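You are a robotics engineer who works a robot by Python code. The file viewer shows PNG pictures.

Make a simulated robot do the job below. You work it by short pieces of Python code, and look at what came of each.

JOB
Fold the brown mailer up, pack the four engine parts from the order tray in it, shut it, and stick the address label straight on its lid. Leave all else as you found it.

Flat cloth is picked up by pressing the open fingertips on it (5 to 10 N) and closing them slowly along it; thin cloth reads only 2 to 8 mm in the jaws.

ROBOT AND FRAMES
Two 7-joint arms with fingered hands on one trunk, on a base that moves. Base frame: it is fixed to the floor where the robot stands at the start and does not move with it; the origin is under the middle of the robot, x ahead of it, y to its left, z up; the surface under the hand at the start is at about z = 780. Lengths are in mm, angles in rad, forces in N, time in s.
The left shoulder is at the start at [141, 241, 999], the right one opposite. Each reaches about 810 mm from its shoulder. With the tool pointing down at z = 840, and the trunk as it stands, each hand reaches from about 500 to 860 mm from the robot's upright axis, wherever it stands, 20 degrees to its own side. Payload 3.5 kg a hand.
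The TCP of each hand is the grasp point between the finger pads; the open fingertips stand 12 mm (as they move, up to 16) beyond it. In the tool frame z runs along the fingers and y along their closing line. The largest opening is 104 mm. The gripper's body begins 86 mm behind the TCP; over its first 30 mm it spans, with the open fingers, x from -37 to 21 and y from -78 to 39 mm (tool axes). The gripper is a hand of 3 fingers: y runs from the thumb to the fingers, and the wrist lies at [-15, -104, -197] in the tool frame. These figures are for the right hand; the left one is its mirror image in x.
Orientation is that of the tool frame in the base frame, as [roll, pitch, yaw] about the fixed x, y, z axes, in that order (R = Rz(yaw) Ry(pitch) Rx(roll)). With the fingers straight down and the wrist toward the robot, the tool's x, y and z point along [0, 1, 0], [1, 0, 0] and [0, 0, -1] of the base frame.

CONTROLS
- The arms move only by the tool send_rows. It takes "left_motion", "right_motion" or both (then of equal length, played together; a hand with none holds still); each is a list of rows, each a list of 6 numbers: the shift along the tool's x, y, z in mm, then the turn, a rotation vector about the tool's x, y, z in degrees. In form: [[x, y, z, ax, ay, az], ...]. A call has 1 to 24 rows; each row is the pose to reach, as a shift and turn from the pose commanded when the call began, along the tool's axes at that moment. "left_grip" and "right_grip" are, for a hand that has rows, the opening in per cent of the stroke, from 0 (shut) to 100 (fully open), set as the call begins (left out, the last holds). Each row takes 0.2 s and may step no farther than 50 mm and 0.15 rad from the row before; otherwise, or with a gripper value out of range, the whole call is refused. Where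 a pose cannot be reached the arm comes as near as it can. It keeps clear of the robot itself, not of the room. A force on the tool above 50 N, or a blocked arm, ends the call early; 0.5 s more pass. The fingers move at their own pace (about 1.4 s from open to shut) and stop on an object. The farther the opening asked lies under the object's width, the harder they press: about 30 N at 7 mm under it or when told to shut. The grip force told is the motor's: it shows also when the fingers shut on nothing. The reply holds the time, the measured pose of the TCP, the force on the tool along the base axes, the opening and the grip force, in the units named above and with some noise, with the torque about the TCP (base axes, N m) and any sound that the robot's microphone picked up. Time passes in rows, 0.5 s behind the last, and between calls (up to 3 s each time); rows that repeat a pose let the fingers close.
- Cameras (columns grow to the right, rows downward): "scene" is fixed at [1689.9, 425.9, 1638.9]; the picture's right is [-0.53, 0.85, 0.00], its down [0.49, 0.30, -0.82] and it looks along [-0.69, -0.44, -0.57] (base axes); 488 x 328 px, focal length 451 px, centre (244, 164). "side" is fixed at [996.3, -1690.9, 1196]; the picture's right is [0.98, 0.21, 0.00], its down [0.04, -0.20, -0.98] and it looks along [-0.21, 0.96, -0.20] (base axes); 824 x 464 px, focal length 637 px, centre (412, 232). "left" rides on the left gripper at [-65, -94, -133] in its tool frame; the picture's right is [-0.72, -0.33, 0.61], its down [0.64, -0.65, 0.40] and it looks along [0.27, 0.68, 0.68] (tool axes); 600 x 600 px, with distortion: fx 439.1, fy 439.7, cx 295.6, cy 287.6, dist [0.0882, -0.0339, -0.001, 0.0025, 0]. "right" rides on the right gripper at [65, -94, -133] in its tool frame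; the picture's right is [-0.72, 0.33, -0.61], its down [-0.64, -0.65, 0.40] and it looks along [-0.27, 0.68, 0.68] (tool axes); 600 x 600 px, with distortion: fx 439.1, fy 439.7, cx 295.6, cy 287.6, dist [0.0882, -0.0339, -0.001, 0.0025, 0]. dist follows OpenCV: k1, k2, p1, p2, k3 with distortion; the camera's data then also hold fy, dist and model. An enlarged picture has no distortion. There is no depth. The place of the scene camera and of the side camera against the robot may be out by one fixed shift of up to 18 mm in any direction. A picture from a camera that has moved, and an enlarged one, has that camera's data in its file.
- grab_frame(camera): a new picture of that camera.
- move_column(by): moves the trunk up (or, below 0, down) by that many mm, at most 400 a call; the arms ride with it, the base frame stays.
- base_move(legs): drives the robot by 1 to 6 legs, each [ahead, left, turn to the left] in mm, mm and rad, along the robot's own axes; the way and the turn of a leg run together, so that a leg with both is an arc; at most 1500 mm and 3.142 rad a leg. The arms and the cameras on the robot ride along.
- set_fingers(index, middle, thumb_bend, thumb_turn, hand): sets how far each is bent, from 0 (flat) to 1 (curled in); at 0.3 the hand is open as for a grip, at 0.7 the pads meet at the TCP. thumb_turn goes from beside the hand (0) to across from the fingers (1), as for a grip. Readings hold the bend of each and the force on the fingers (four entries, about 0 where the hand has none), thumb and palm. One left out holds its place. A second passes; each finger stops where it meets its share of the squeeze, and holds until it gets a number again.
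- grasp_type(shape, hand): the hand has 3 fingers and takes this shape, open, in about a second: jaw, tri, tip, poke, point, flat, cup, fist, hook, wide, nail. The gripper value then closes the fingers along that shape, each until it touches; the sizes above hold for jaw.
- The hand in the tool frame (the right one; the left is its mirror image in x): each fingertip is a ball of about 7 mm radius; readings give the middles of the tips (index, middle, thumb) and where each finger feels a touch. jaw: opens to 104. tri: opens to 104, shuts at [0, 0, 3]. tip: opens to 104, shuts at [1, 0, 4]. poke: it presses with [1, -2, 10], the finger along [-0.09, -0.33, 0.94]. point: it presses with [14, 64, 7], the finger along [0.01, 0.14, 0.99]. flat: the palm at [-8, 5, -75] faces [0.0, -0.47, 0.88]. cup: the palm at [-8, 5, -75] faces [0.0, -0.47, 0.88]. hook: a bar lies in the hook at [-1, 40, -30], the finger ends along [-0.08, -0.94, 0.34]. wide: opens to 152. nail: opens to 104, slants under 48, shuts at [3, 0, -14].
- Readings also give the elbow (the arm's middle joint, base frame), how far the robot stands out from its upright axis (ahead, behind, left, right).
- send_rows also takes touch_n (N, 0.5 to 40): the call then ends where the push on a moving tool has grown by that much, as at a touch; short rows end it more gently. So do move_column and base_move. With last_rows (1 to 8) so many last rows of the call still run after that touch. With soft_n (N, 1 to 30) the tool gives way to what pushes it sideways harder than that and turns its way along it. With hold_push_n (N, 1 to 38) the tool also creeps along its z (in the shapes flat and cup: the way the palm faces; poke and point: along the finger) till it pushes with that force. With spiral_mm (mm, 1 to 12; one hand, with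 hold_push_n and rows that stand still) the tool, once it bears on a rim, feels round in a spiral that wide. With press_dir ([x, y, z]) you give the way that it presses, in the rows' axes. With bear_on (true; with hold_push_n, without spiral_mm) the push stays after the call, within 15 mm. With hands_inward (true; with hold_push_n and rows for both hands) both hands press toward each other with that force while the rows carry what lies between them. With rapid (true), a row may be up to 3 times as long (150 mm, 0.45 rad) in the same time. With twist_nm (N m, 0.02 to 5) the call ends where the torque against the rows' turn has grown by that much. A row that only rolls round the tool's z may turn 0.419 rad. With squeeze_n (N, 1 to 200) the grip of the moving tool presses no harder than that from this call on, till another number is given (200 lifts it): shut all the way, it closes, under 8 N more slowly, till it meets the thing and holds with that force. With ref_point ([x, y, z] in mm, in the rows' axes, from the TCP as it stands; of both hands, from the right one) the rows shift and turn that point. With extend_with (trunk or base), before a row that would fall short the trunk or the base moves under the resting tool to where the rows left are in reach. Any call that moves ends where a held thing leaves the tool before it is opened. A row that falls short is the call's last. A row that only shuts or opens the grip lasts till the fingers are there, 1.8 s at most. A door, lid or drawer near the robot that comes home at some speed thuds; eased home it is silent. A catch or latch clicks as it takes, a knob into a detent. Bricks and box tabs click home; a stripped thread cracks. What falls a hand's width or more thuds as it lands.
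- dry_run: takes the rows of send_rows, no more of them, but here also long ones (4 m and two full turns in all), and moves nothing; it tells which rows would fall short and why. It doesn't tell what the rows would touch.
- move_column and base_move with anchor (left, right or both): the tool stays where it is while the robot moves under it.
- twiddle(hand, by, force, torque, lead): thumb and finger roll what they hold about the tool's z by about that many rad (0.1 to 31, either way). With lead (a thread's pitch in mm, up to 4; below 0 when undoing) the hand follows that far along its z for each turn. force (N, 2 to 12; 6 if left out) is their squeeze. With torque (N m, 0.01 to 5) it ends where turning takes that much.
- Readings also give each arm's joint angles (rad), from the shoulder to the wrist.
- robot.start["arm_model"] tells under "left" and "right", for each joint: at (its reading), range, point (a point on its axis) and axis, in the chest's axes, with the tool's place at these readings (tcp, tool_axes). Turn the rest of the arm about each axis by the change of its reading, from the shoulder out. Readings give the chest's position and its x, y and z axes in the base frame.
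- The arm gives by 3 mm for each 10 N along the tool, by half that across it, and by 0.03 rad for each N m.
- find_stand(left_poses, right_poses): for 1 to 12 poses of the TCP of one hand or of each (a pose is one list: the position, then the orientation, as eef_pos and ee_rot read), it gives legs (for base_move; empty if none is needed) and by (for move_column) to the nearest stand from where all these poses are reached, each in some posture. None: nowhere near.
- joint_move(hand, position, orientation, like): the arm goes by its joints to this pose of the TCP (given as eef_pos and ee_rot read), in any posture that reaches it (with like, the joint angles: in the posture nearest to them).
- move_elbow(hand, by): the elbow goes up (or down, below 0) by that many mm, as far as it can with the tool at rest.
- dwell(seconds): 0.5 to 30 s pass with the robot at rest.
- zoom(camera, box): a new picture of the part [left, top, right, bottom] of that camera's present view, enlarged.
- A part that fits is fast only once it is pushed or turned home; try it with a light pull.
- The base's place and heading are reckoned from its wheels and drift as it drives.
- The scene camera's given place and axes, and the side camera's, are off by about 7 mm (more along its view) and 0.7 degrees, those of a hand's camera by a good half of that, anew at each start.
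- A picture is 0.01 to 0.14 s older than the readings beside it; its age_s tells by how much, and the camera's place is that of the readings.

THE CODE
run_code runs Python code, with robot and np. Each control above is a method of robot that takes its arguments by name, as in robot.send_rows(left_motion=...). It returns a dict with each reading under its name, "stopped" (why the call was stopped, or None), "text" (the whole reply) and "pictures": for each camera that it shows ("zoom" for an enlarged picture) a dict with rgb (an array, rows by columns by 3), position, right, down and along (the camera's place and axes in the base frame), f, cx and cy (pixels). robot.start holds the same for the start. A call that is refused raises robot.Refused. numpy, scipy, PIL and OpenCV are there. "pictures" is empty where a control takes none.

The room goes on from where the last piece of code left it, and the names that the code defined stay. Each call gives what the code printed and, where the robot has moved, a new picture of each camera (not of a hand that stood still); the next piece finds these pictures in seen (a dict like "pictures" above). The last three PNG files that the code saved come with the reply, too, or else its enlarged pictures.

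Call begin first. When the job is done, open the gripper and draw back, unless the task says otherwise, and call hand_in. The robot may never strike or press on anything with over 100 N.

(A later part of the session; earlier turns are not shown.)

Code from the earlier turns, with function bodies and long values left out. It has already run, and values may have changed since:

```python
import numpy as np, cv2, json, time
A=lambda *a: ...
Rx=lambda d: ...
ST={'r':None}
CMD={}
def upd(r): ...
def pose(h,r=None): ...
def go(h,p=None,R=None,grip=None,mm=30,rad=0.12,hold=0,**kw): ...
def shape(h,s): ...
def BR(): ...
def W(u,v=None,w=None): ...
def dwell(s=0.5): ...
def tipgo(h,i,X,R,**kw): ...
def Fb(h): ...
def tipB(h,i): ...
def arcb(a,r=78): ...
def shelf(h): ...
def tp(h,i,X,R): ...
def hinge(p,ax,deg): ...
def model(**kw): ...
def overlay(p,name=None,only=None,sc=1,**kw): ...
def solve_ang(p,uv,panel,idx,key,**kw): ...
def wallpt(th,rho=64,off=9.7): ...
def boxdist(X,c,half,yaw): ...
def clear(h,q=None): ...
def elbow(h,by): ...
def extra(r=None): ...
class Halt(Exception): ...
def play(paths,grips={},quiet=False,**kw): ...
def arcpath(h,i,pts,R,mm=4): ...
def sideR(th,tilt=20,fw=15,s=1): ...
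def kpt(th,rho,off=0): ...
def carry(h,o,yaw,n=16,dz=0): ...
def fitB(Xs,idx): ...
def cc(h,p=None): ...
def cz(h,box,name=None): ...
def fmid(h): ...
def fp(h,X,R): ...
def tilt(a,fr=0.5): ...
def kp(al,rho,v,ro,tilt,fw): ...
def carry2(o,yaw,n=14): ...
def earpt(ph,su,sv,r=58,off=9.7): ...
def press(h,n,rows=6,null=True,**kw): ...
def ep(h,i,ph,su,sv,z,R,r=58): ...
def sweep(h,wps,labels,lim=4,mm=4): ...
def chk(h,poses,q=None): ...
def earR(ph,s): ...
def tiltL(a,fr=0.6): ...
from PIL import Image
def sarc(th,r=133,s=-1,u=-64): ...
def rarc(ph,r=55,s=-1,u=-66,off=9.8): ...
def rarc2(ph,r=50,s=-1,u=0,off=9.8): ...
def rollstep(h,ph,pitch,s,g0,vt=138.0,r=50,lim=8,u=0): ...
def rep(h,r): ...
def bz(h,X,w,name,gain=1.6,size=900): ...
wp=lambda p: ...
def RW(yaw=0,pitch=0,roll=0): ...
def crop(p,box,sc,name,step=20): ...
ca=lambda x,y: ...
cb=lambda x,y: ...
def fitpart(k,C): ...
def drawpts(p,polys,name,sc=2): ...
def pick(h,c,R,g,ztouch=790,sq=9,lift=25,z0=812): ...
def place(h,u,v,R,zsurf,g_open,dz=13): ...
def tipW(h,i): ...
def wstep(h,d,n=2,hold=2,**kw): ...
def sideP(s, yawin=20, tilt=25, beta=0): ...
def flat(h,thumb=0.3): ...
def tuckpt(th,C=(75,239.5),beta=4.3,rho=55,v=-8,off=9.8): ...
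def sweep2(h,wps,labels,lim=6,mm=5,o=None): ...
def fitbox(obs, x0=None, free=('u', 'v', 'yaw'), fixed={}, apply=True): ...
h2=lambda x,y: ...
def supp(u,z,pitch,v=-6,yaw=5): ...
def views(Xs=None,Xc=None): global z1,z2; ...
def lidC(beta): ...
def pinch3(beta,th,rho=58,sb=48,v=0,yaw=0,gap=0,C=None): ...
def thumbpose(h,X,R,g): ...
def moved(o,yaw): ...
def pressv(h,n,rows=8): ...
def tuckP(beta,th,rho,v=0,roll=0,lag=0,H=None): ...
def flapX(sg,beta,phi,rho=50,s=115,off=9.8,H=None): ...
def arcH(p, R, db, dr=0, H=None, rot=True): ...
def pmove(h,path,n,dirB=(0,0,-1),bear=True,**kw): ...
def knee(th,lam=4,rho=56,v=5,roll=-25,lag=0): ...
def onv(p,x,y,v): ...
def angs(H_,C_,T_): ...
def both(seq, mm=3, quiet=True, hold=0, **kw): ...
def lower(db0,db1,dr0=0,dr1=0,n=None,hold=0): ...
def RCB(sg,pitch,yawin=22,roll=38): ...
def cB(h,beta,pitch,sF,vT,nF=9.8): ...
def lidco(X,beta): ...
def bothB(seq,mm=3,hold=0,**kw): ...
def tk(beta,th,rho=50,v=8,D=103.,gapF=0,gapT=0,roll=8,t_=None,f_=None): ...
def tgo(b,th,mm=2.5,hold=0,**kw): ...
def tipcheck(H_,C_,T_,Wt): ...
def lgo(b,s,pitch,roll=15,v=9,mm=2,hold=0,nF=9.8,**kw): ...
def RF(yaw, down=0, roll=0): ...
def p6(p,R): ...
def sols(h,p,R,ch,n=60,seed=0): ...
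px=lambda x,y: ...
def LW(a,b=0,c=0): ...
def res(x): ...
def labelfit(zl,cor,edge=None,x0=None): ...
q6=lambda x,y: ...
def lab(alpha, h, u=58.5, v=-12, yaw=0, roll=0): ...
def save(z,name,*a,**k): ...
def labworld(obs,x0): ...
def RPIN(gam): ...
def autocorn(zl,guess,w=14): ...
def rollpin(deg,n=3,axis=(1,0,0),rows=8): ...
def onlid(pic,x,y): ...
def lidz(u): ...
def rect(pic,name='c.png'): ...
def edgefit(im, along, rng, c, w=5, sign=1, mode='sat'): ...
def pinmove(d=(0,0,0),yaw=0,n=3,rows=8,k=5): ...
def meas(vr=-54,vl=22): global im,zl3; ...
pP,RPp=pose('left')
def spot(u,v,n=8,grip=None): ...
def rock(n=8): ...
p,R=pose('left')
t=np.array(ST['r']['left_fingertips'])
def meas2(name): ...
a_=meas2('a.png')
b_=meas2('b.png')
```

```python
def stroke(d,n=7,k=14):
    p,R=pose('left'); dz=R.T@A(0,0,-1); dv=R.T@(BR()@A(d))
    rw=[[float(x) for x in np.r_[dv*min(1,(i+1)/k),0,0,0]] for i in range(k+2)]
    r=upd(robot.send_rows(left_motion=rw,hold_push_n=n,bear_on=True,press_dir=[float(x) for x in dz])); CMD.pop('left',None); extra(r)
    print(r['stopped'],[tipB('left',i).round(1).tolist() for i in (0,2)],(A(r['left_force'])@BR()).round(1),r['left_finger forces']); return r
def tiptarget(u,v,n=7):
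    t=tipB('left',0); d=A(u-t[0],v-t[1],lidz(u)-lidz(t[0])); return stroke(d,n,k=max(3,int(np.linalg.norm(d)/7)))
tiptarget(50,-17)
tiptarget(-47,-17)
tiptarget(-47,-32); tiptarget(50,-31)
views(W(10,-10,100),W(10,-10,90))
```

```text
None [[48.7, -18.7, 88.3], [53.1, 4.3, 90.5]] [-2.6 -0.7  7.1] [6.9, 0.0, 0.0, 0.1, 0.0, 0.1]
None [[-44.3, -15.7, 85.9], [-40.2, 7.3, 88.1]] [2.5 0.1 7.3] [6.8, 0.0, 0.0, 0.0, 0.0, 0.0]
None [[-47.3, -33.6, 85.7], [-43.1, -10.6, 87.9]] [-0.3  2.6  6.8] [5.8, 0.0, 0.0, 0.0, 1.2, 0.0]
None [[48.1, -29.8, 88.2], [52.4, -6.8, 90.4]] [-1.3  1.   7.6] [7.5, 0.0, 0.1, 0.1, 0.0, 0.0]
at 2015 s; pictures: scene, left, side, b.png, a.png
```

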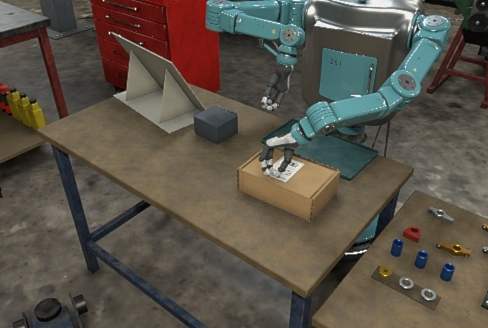

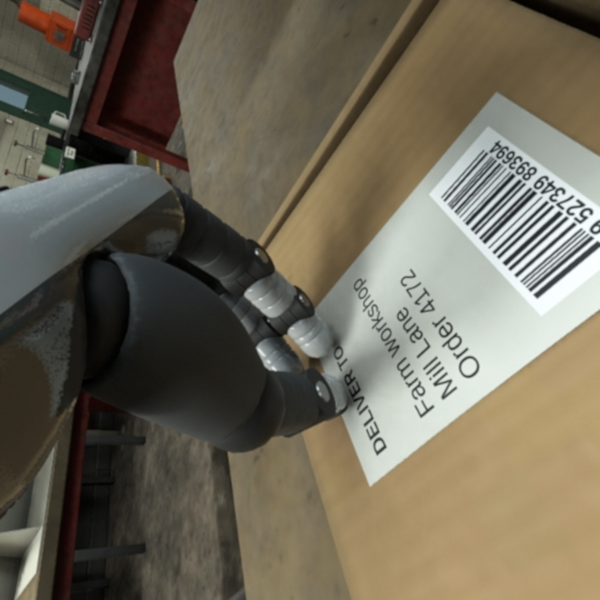

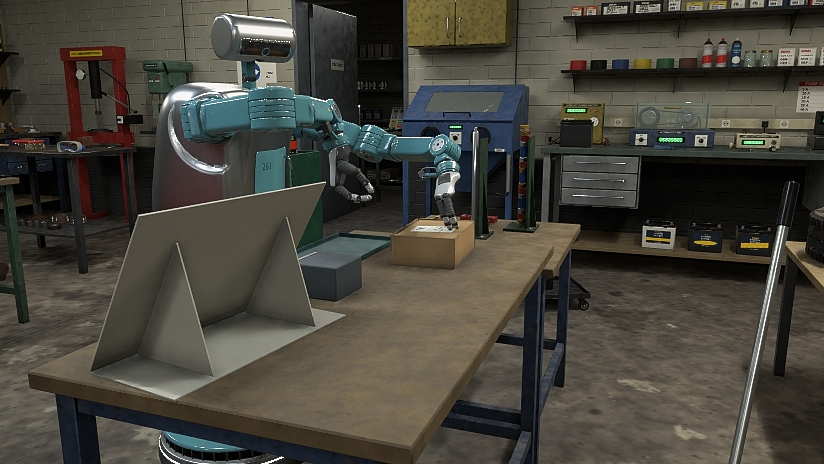

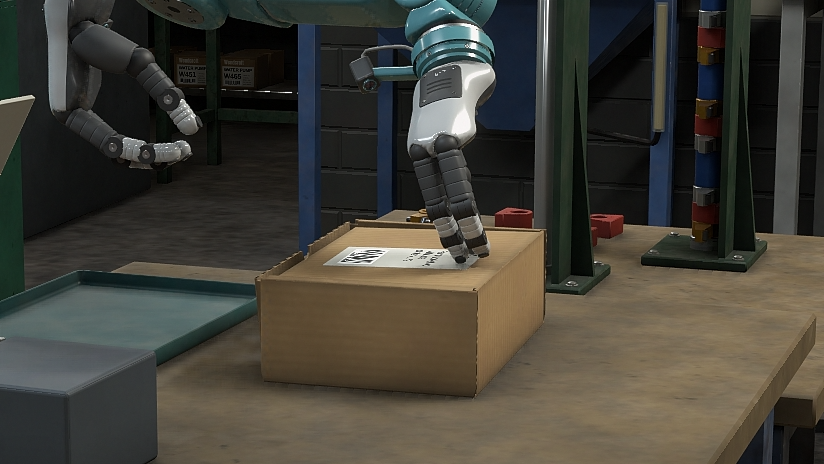

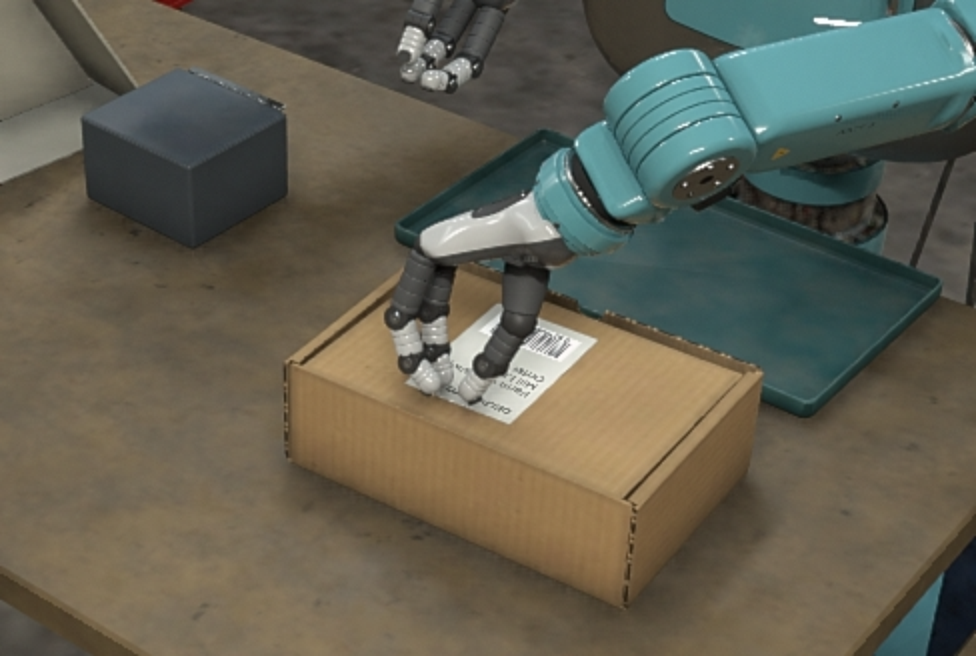

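```python
tiptarget(51,-44); tiptarget(-48,-46)
tiptarget(-48,-1); tiptarget(51,0)
tiptarget(51,15); tiptarget(-48,13)
p,R=pose('left'); CMD.pop('left',None)
go('left',p+A(0,0,25),R,mm=6,hold=1)
b_=meas2('b.png')
for im_ in (a_,b_):
    print('label right',edgefit(im_,'u',(-40,50),-52,sign=1),'left',edgefit(im_,'u',(-50,-5),24,sign=-1),'| lid right',edgefit(im_,'u',(-20,75),-116,w=3,sign=1,mode='l'),'left',edgefit(im_,'u',(-70,15),116,w=3,sign=-1,mode='l'))
views(W(10,-10,100),W(10,-10,90))
```

```text
None [[51.2, -42.6, 87.6], [56.0, -20.5, 90.0]] [-0.1  2.9  6. ] [6.6, 0.0, 0.0, 0.1, 0.1, 0.1]
None [[-44.3, -48.5, 86.9], [-40.7, -24.0, 88.5]] [ 1.2 -0.2  6.3] [5.0, 0.1, 0.0, 0.0, 1.3, 0.0]
None [[-51.7, 1.5, 87.0], [-47.3, 23.0, 88.0]] [-1.  -0.3  8. ] [7.7, 0.0, 0.1, 0.1, 0.0, 0.0]
None [[52.3, -2.6, 88.5], [56.2, 20.9, 91.1]] [-2.9  0.8  5.8] [7.2, 0.0, 0.1, 0.0, 0.0, 0.1]
None [[51.7, 14.8, 88.1], [55.7, 38.2, 90.7]] [-0.6 -1.8  4.5] [5.0, 0.0, 0.0, 0.1, 0.0, 0.0]
None [[-47.0, 14.2, 85.5], [-43.1, 37.6, 88.3]] [ 1.6 -0.   5.5] [6.0, 0.0, 0.0, 0.0, 0.0, 0.1]
L tcp [-44.9  25.3 112.3] F [ 0.1 -0.2  0. ] tips [[-48.6, 12.6, 107.4], [-32.9, 14.5, 111.9], [-44.3, 36.8, 109.3]] ff [0.0, 0.0, 0.0, 0.0, 0.0, 0.1] bend [0.66, 0.67, 0.67, 1.0]
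label right (1.39, -52.7, 90) left (1.31, 24.7, 45) | lid right (0.17, -116.2, 95) left (0.27, 116.4, 85)
label right (1.25, -52.7, 90) left (1.3, 24.7, 45) | lid right (0.18, -116.2, 95) left (0.28, 116.3, 47)
at 2032 s; pictures: scene, left, side, d.png, b.png, a.png
```

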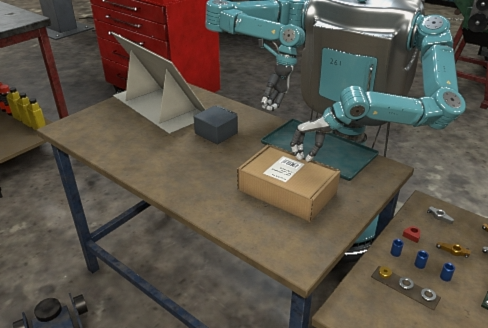

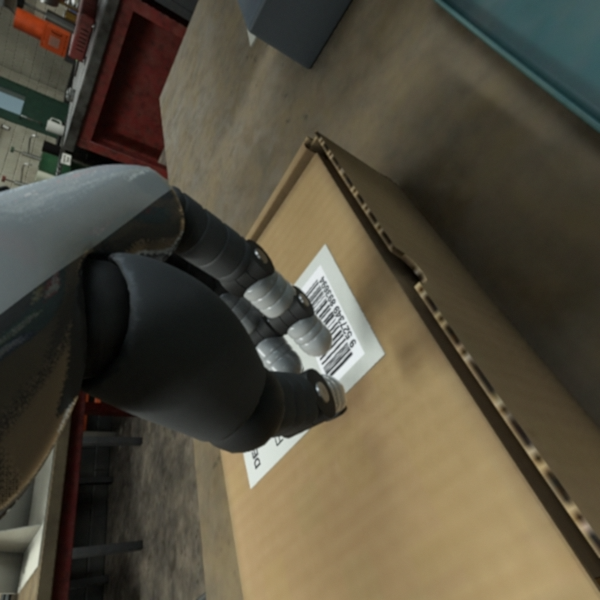

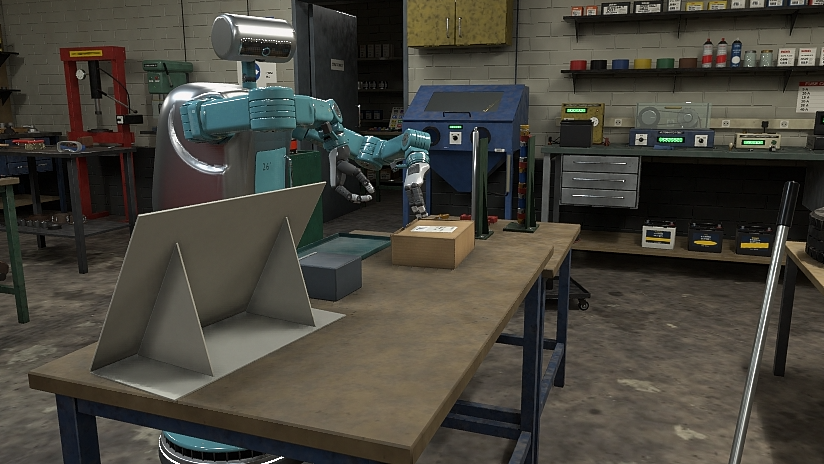

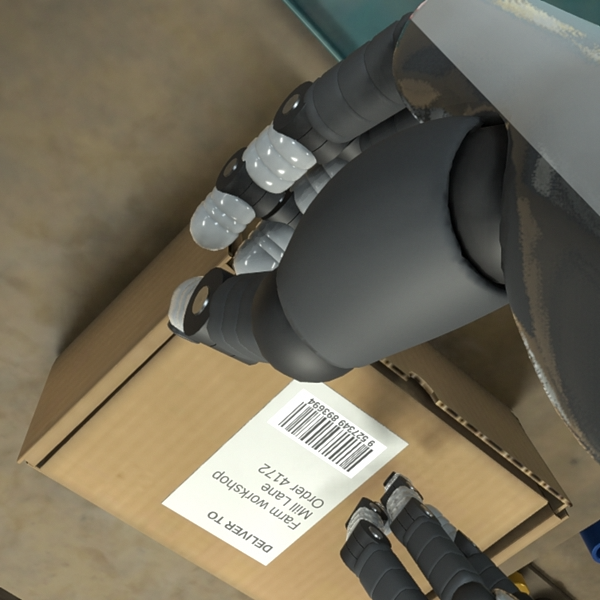

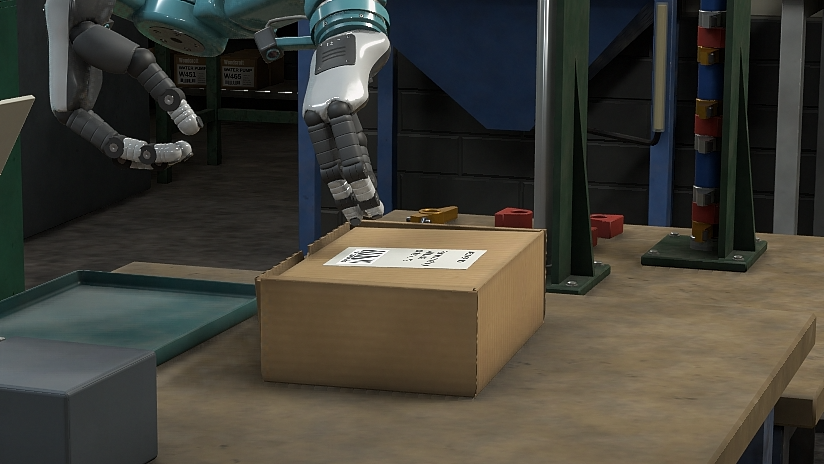

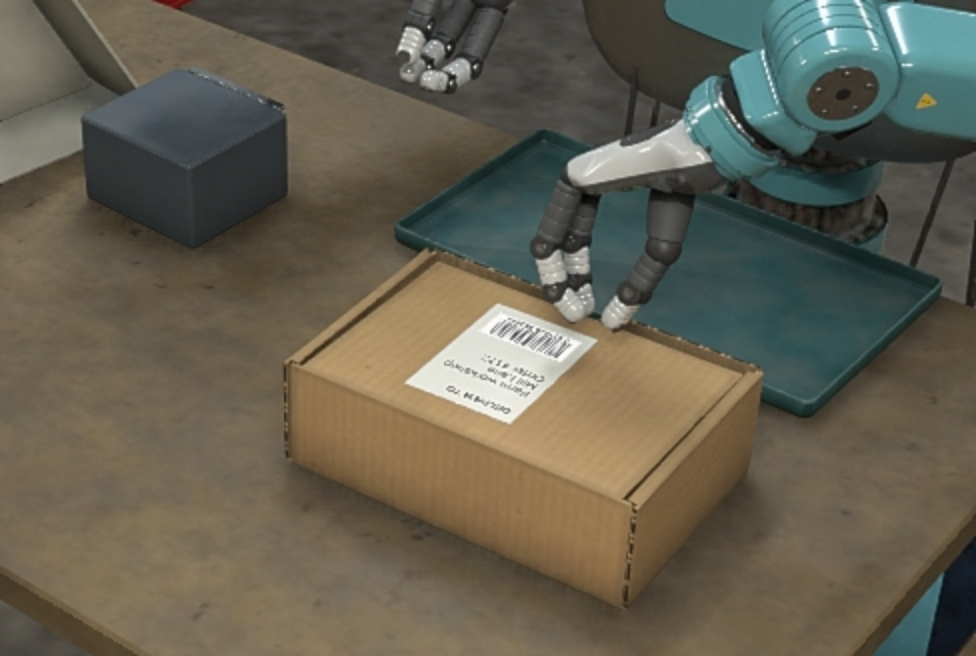

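```python
p,R=pose('left'); CMD.pop('left',None)
go('left',p+A(0,0,10),R,grip=90,hold=6,quiet=True)
Rt=BR()@Rx(3)@BR().T@RPp
tipgo('left',0,W(0,-35,100),Rt,mm=15,hold=1)
tipgo('left',0,W(0,-35,82),Rt,mm=2,touch_n=1.5)
r=pressv('left',3,rows=6); print(r['left_touch'],r['left_fingertips'])
for k in range(3):
    r=stroke((0,3,0),n=3,k=3)
b_=meas2('b.png')
for im_ in (a_,b_):
    print('label right',edgefit(im_,'u',(-40,50),-52,sign=1),'left',edgefit(im_,'u',(-50,-5),24,sign=-1),'| lid right',edgefit(im_,'u',(-20,75),-116,w=3,sign=1,mode='l'),'left',edgefit(im_,'u',(-70,15),116,w=3,sign=-1,mode='l'))
```

```text
L tcp [  2.3  17.5 107.1] F [ 0.3 -1.6  0. ] tips [[1.8, -36.4, 100.4], [17.4, -35.6, 105.5], [-0.4, 72.7, 105.0]] ff [0.0, 0.0, 0.0, 0.0, 0.0, 0.0] bend [0.33, 0.34, 0.33, 0.98]
touch at row 9
L tcp [ 1.  18.4 91.6] F [-0.3 -0.6  0.5] tips [[0.6, -35.6, 85.0], [16.2, -34.7, 90.3], [-1.7, 73.6, 89.3]] ff [0.7, 0.0, 0.1, 0.0, 0.0, 0.1] bend [0.34, 0.34, 0.33, 0.98]
L tcp [ 1.2 18.4 91.5] F [-0.4  0.9  3.9] tips [[0.8, -35.6, 85.1], [16.5, -34.7, 90.3], [-1.6, 73.6, 89.0]] ff [3.4, 0.1, 0.0, 0.1, 0.0, 0.0] bend [0.34, 0.34, 0.33, 0.98]
[[-10.8, 58.8, 9.8], None, None] [[-5.4, 53.9, 4.3], [11.1, 54.0, 3.9], [-0.1, -55.2, 3.3]]
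None [[1.2, -36.0, 85.2], [-1.0, 75.0, 89.2]] [0.7 0.7 3.9] [3.6, 0.0, 0.0, 0.0, 0.0, 0.0]
None [[-0.1, -30.1, 85.8], [-1.2, 78.1, 89.1]] [-0.4 -1.6  3.3] [3.2, 0.1, 0.0, 0.1, 0.2, 0.0]
None [[1.0, -24.6, 85.5], [-1.2, 81.8, 90.1]] [ 0.3 -2.   3.2] [3.1, 0.0, 0.1, 0.0, 0.0, 0.0]
label right (1.39, -52.7, 90) left (1.31, 24.7, 45) | lid right (0.17, -116.2, 95) left (0.27, 116.4, 85)
label right (1.31, -52.8, 90) left (1.3, 24.6, 45) | lid right (0.11, -116.3, 95) left (0.29, 116.3, 77)
at 2043 s; pictures: scene, left, side, d.png, b.png
```

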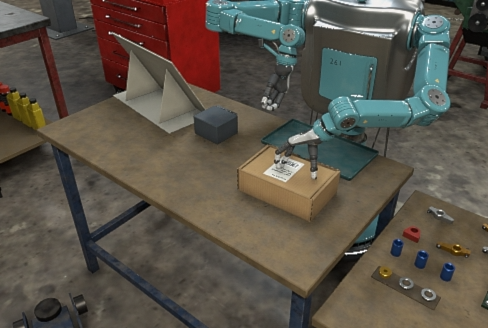

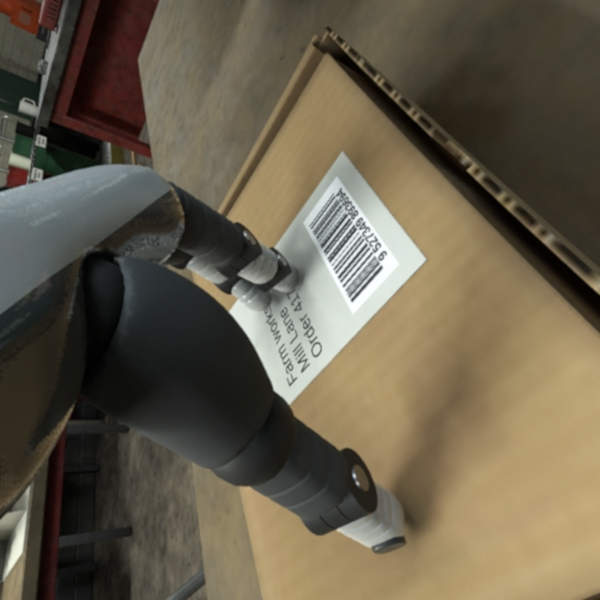

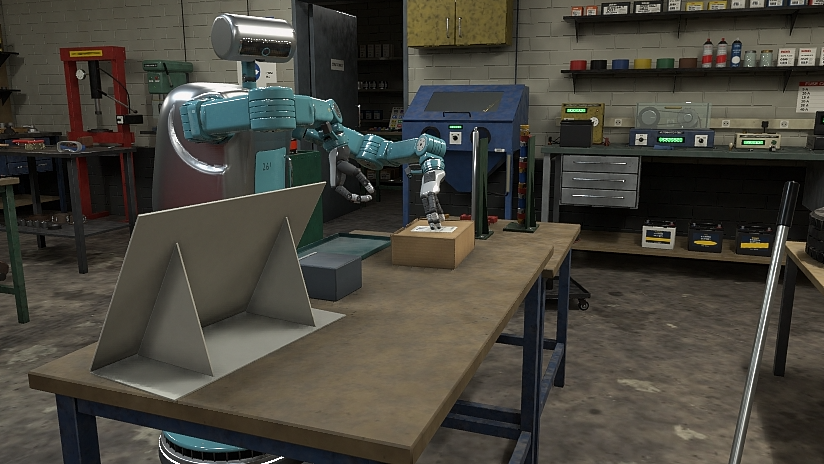

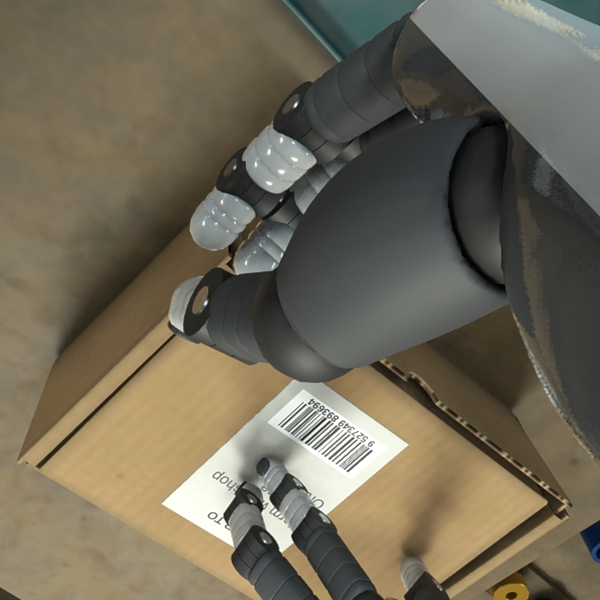

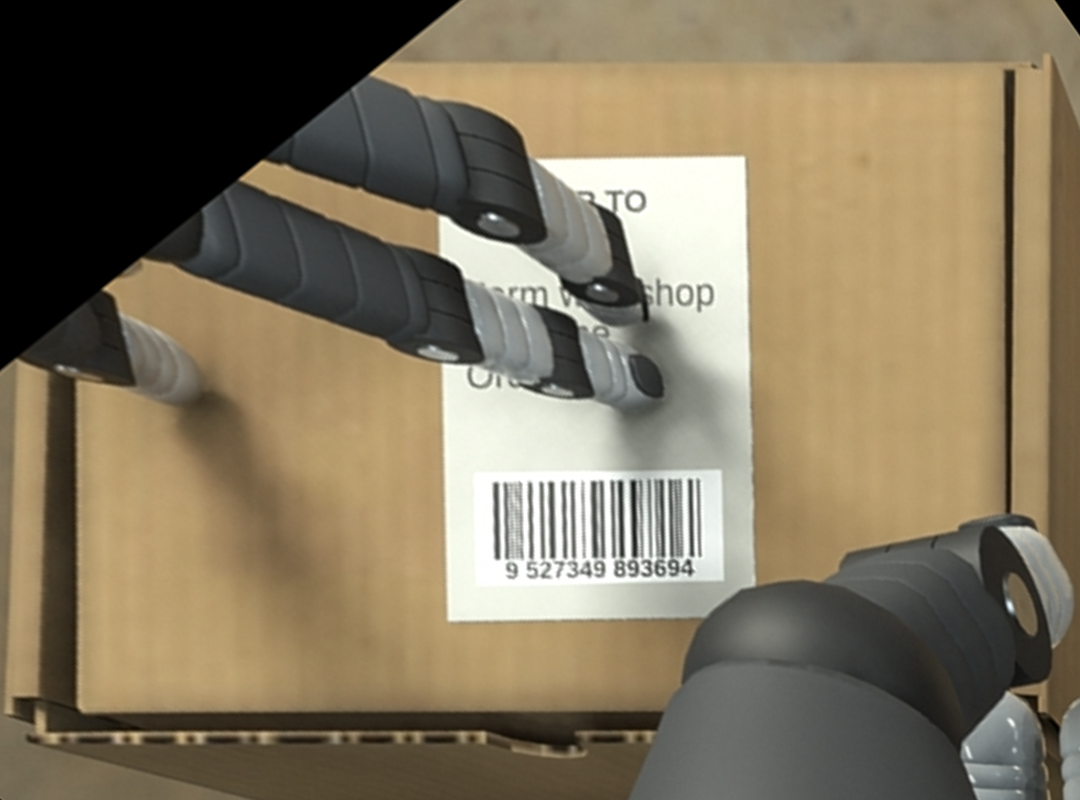

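```python
p,R=pose('left'); CMD.pop('left',None)
go('left',p+A(0,0,40),R,mm=10,quiet=True)
shape('left','point')
Rt=BR()@Rx(-14)@BR().T@RPp
tipgo('left',0,W(0,-30,110),Rt,mm=15,hold=1)
print(clear('left'))
tipgo('left',0,W(0,-30,95),Rt,mm=5,hold=1)
tipgo('left',0,W(0,-30,80),Rt,mm=2,touch_n=1.5)
r=pressv('left',2.5,rows=6); print(r['left_touch'],r['left_fingertips'])
views(W(10,-10,100),W(10,-10,90))
```

```text
L tcp [ 8.6 33.  98.1] F [ 0.3 -0.7 -0.2] tips [[-0.2, -28.8, 111.9], [2.0, 55.2, 151.8], [-13.4, 7.6, 126.6]] ff [0.1, 0.0, 0.1, 0.1, 0.0, 0.0] bend [0.28, 1.0, 0.99, 0.87]
{'table': 158, 'tray': 156, 'disp': 423, 'board': 623}
L tcp [ 8.9 34.6 84.5] F [ 0.   0.6 -0.4] tips [[0.2, -27.3, 98.2], [2.3, 56.7, 138.2], [-13.0, 9.1, 113.0]] ff [0.0, 0.1, 0.1, 0.0, 0.1, 0.1] bend [0.28, 1.0, 0.99, 0.87]
touch at row 10
L tcp [ 7.  31.  70.5] F [ 0.1 -0.7  1.1] tips [[-3.1, -31.4, 84.6], [0.3, 53.4, 124.2], [-15.0, 5.7, 99.1]] ff [0.5, 0.0, 0.0, 0.1, 0.1, 0.1] bend [0.29, 1.0, 0.99, 0.87]
L tcp [ 7.  30.  70.1] F [ 0.6 -0.   1.5] tips [[-2.1, -32.5, 84.0], [0.2, 52.3, 123.8], [-15.0, 4.6, 98.7]] ff [2.2, 0.0, 0.1, 0.1, 0.0, 0.1] bend [0.29, 1.0, 0.99, 0.87]
[[-15.1, 60.4, 5.3], None, None] [[-13.6, 63.3, -0.1], [11.1, -7.0, -57.0], [-16.8, 30.9, -26.6]]
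at 2052 s; pictures: scene, left, side, b.png, a.png
```

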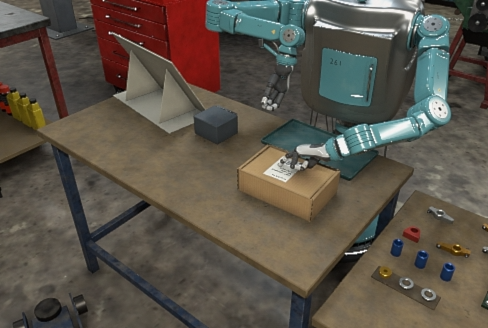

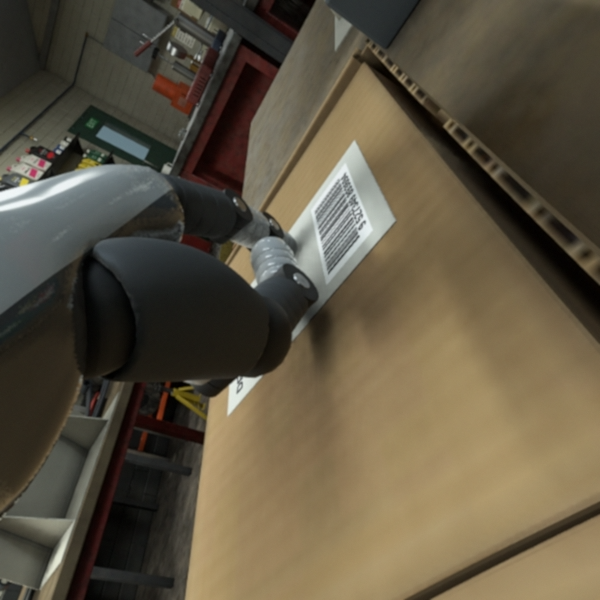

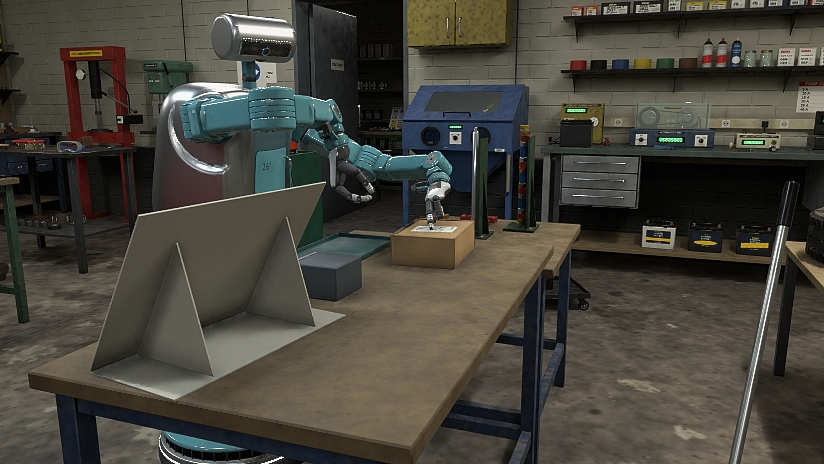

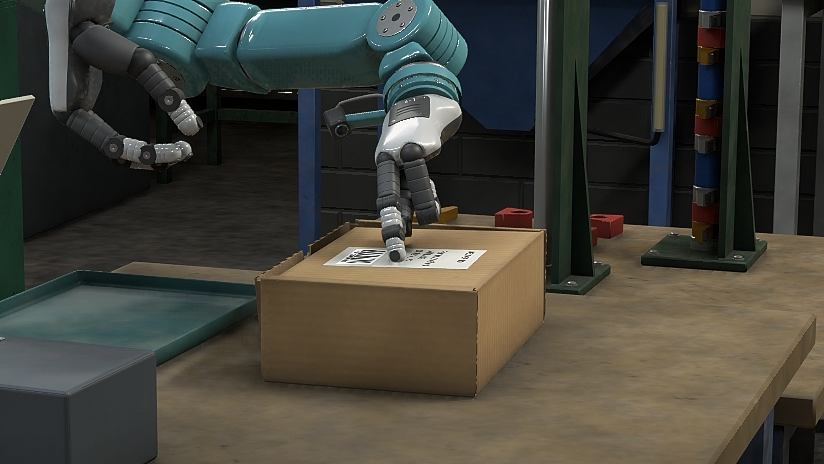

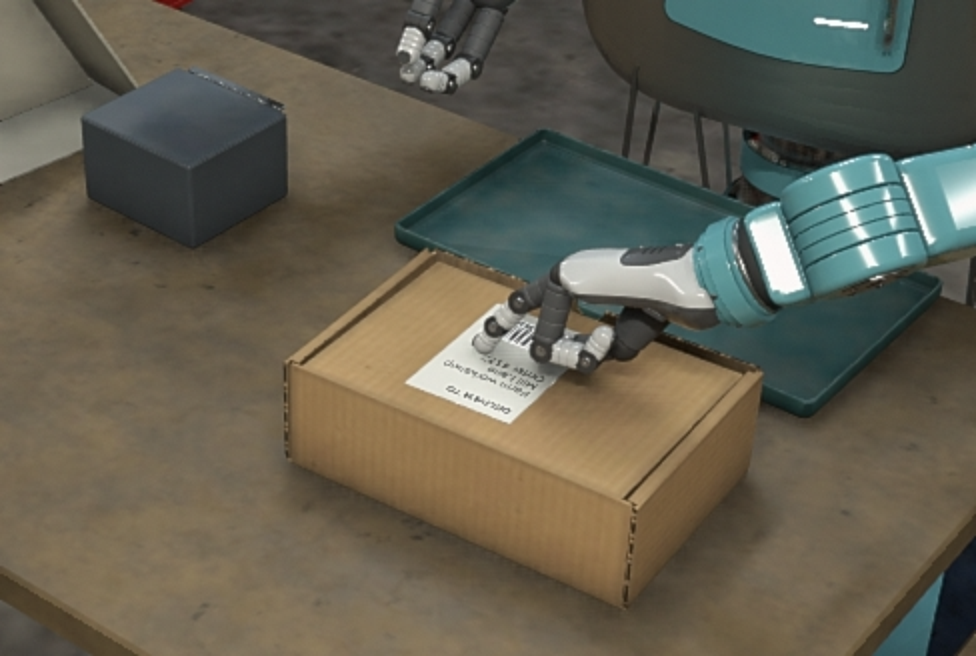

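```python
for k in range(4):
    r=stroke((0,3,0),n=2.5,k=3)
b_=meas2('b.png')
for im_ in (a_,b_):
    print('label right',edgefit(im_,'u',(-40,50),-52,sign=1),'left',edgefit(im_,'u',(-50,-25),24,sign=-1),'| lid right',edgefit(im_,'u',(-20,75),-116,w=3,sign=1,mode='l'),'left',edgefit(im_,'u',(-70,-30),116,w=3,sign=-1,mode='l'))
```

```text
None [[-2.3, -29.9, 84.3], [-15.2, 8.2, 98.6]] [ 0.2 -0.8  2.8] [2.5, 0.0, 0.0, 0.0, 0.0, 0.0]
None [[-2.7, -26.3, 84.5], [-14.4, 10.6, 98.8]] [ 0.7 -1.9  1.7] [2.6, 0.0, 0.1, 0.0, 0.0, 0.0]
None [[-2.6, -23.2, 85.2], [-15.6, 13.2, 99.8]] [-2.  -2.2  3.9] [3.0, 0.0, 0.0, 0.0, 0.0, 0.0]
None [[-2.1, -19.6, 82.9], [-14.3, 17.3, 98.9]] [ 0.  -1.3  2.2] [3.1, 0.0, 0.0, 0.1, 0.0, 0.0]
label right (1.39, -52.7, 90) left (1.23, 24.6, 25) | lid right (0.17, -116.2, 95) left (-0.07, 116.1, 40)
label right (1.24, -52.6, 90) left (1.27, 24.8, 25) | lid right (0.09, -116.0, 95) left (0.18, 116.3, 40)
at 2057 s; pictures: scene, left, side, d.png, b.png
```

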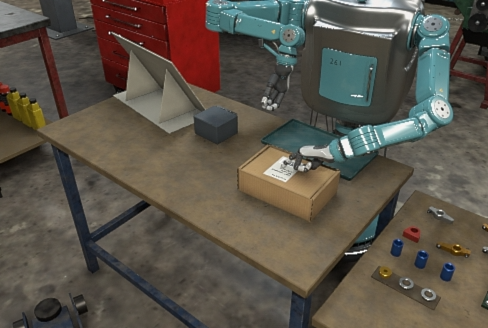

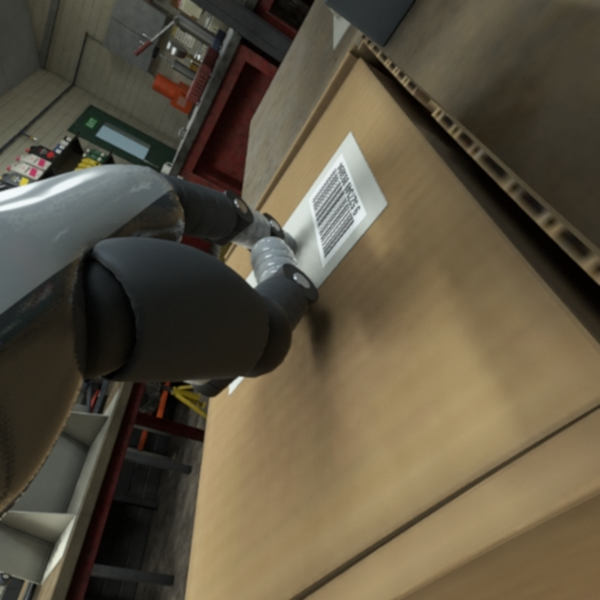

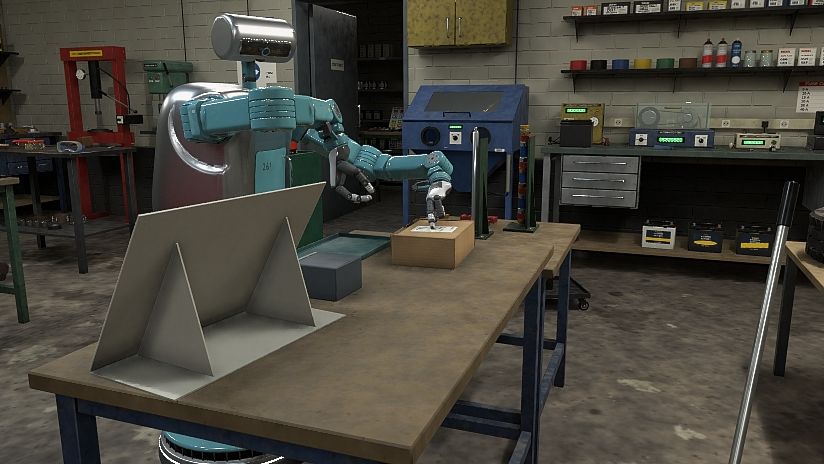

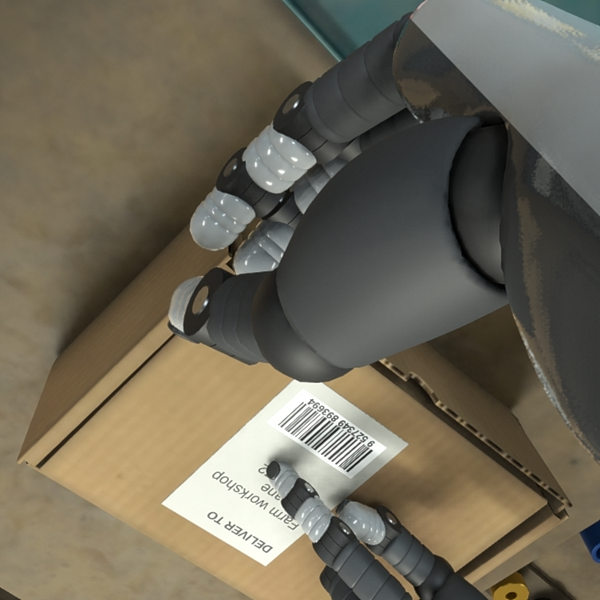

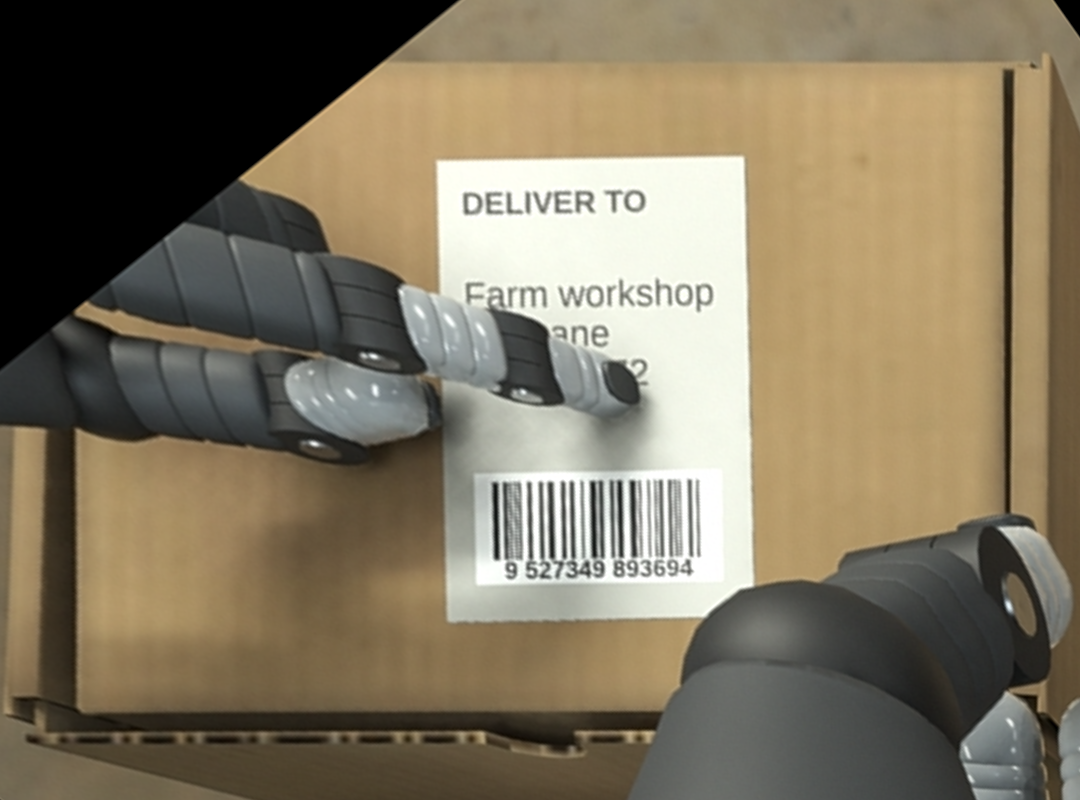

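```python
p,R=pose('left'); CMD.pop('left',None)
go('left',p+A(0,0,20),R,mm=7,quiet=True)
go('left',p+A(0,0,80),R,mm=20,quiet=True)
shape('left','jaw')
go('left',W(-60,90,215),RPp,grip=100,mm=20,hold=2)
p,R=pose('right'); CMD.pop('right',None)
go('right',p,R,grip=100,hold=7)
print(clear('left'),clear('right'))
dwell(3)
ql=cz('left',[0,0,600,600],'c.png'); Image.fromarray(ql['rgb']).resize((1200,1200),Image.LANCZOS).save('c.png')
views(W(0,0,60),W(0,0,60))
```

```text
L tcp [-59.9  90.3 214.4] F [ 0.3 -0.2  0.5] tips [[-61.7, 30.9, 211.7], [-44.5, 32.2, 215.1], [-62.4, 149.4, 210.4]] ff [0.0, 0.0, 0.0, 0.0, 0.1, 0.1] bend [0.3, 0.3, 0.3, 0.97]
R tcp [-127.2 -172.2  192.4] F [-0.4  0.4  0.1] tips [[-153.6, -176.2, 140.8], [-153.2, -160.2, 139.6], [-96.7, -173.1, 243.6]] ff [0.0, 0.1, 0.0, 0.0, 0.0, 0.0] bend [0.32, 0.3, 0.34, 0.97]
{'table': 249, 'tray': 265, 'disp': 496, 'board': 662} {'table': 263, 'tray': 231, 'disp': 227, 'board': 209}
at 2074 s; pictures: scene, right, left, side, c.png, b.png, a.png
```

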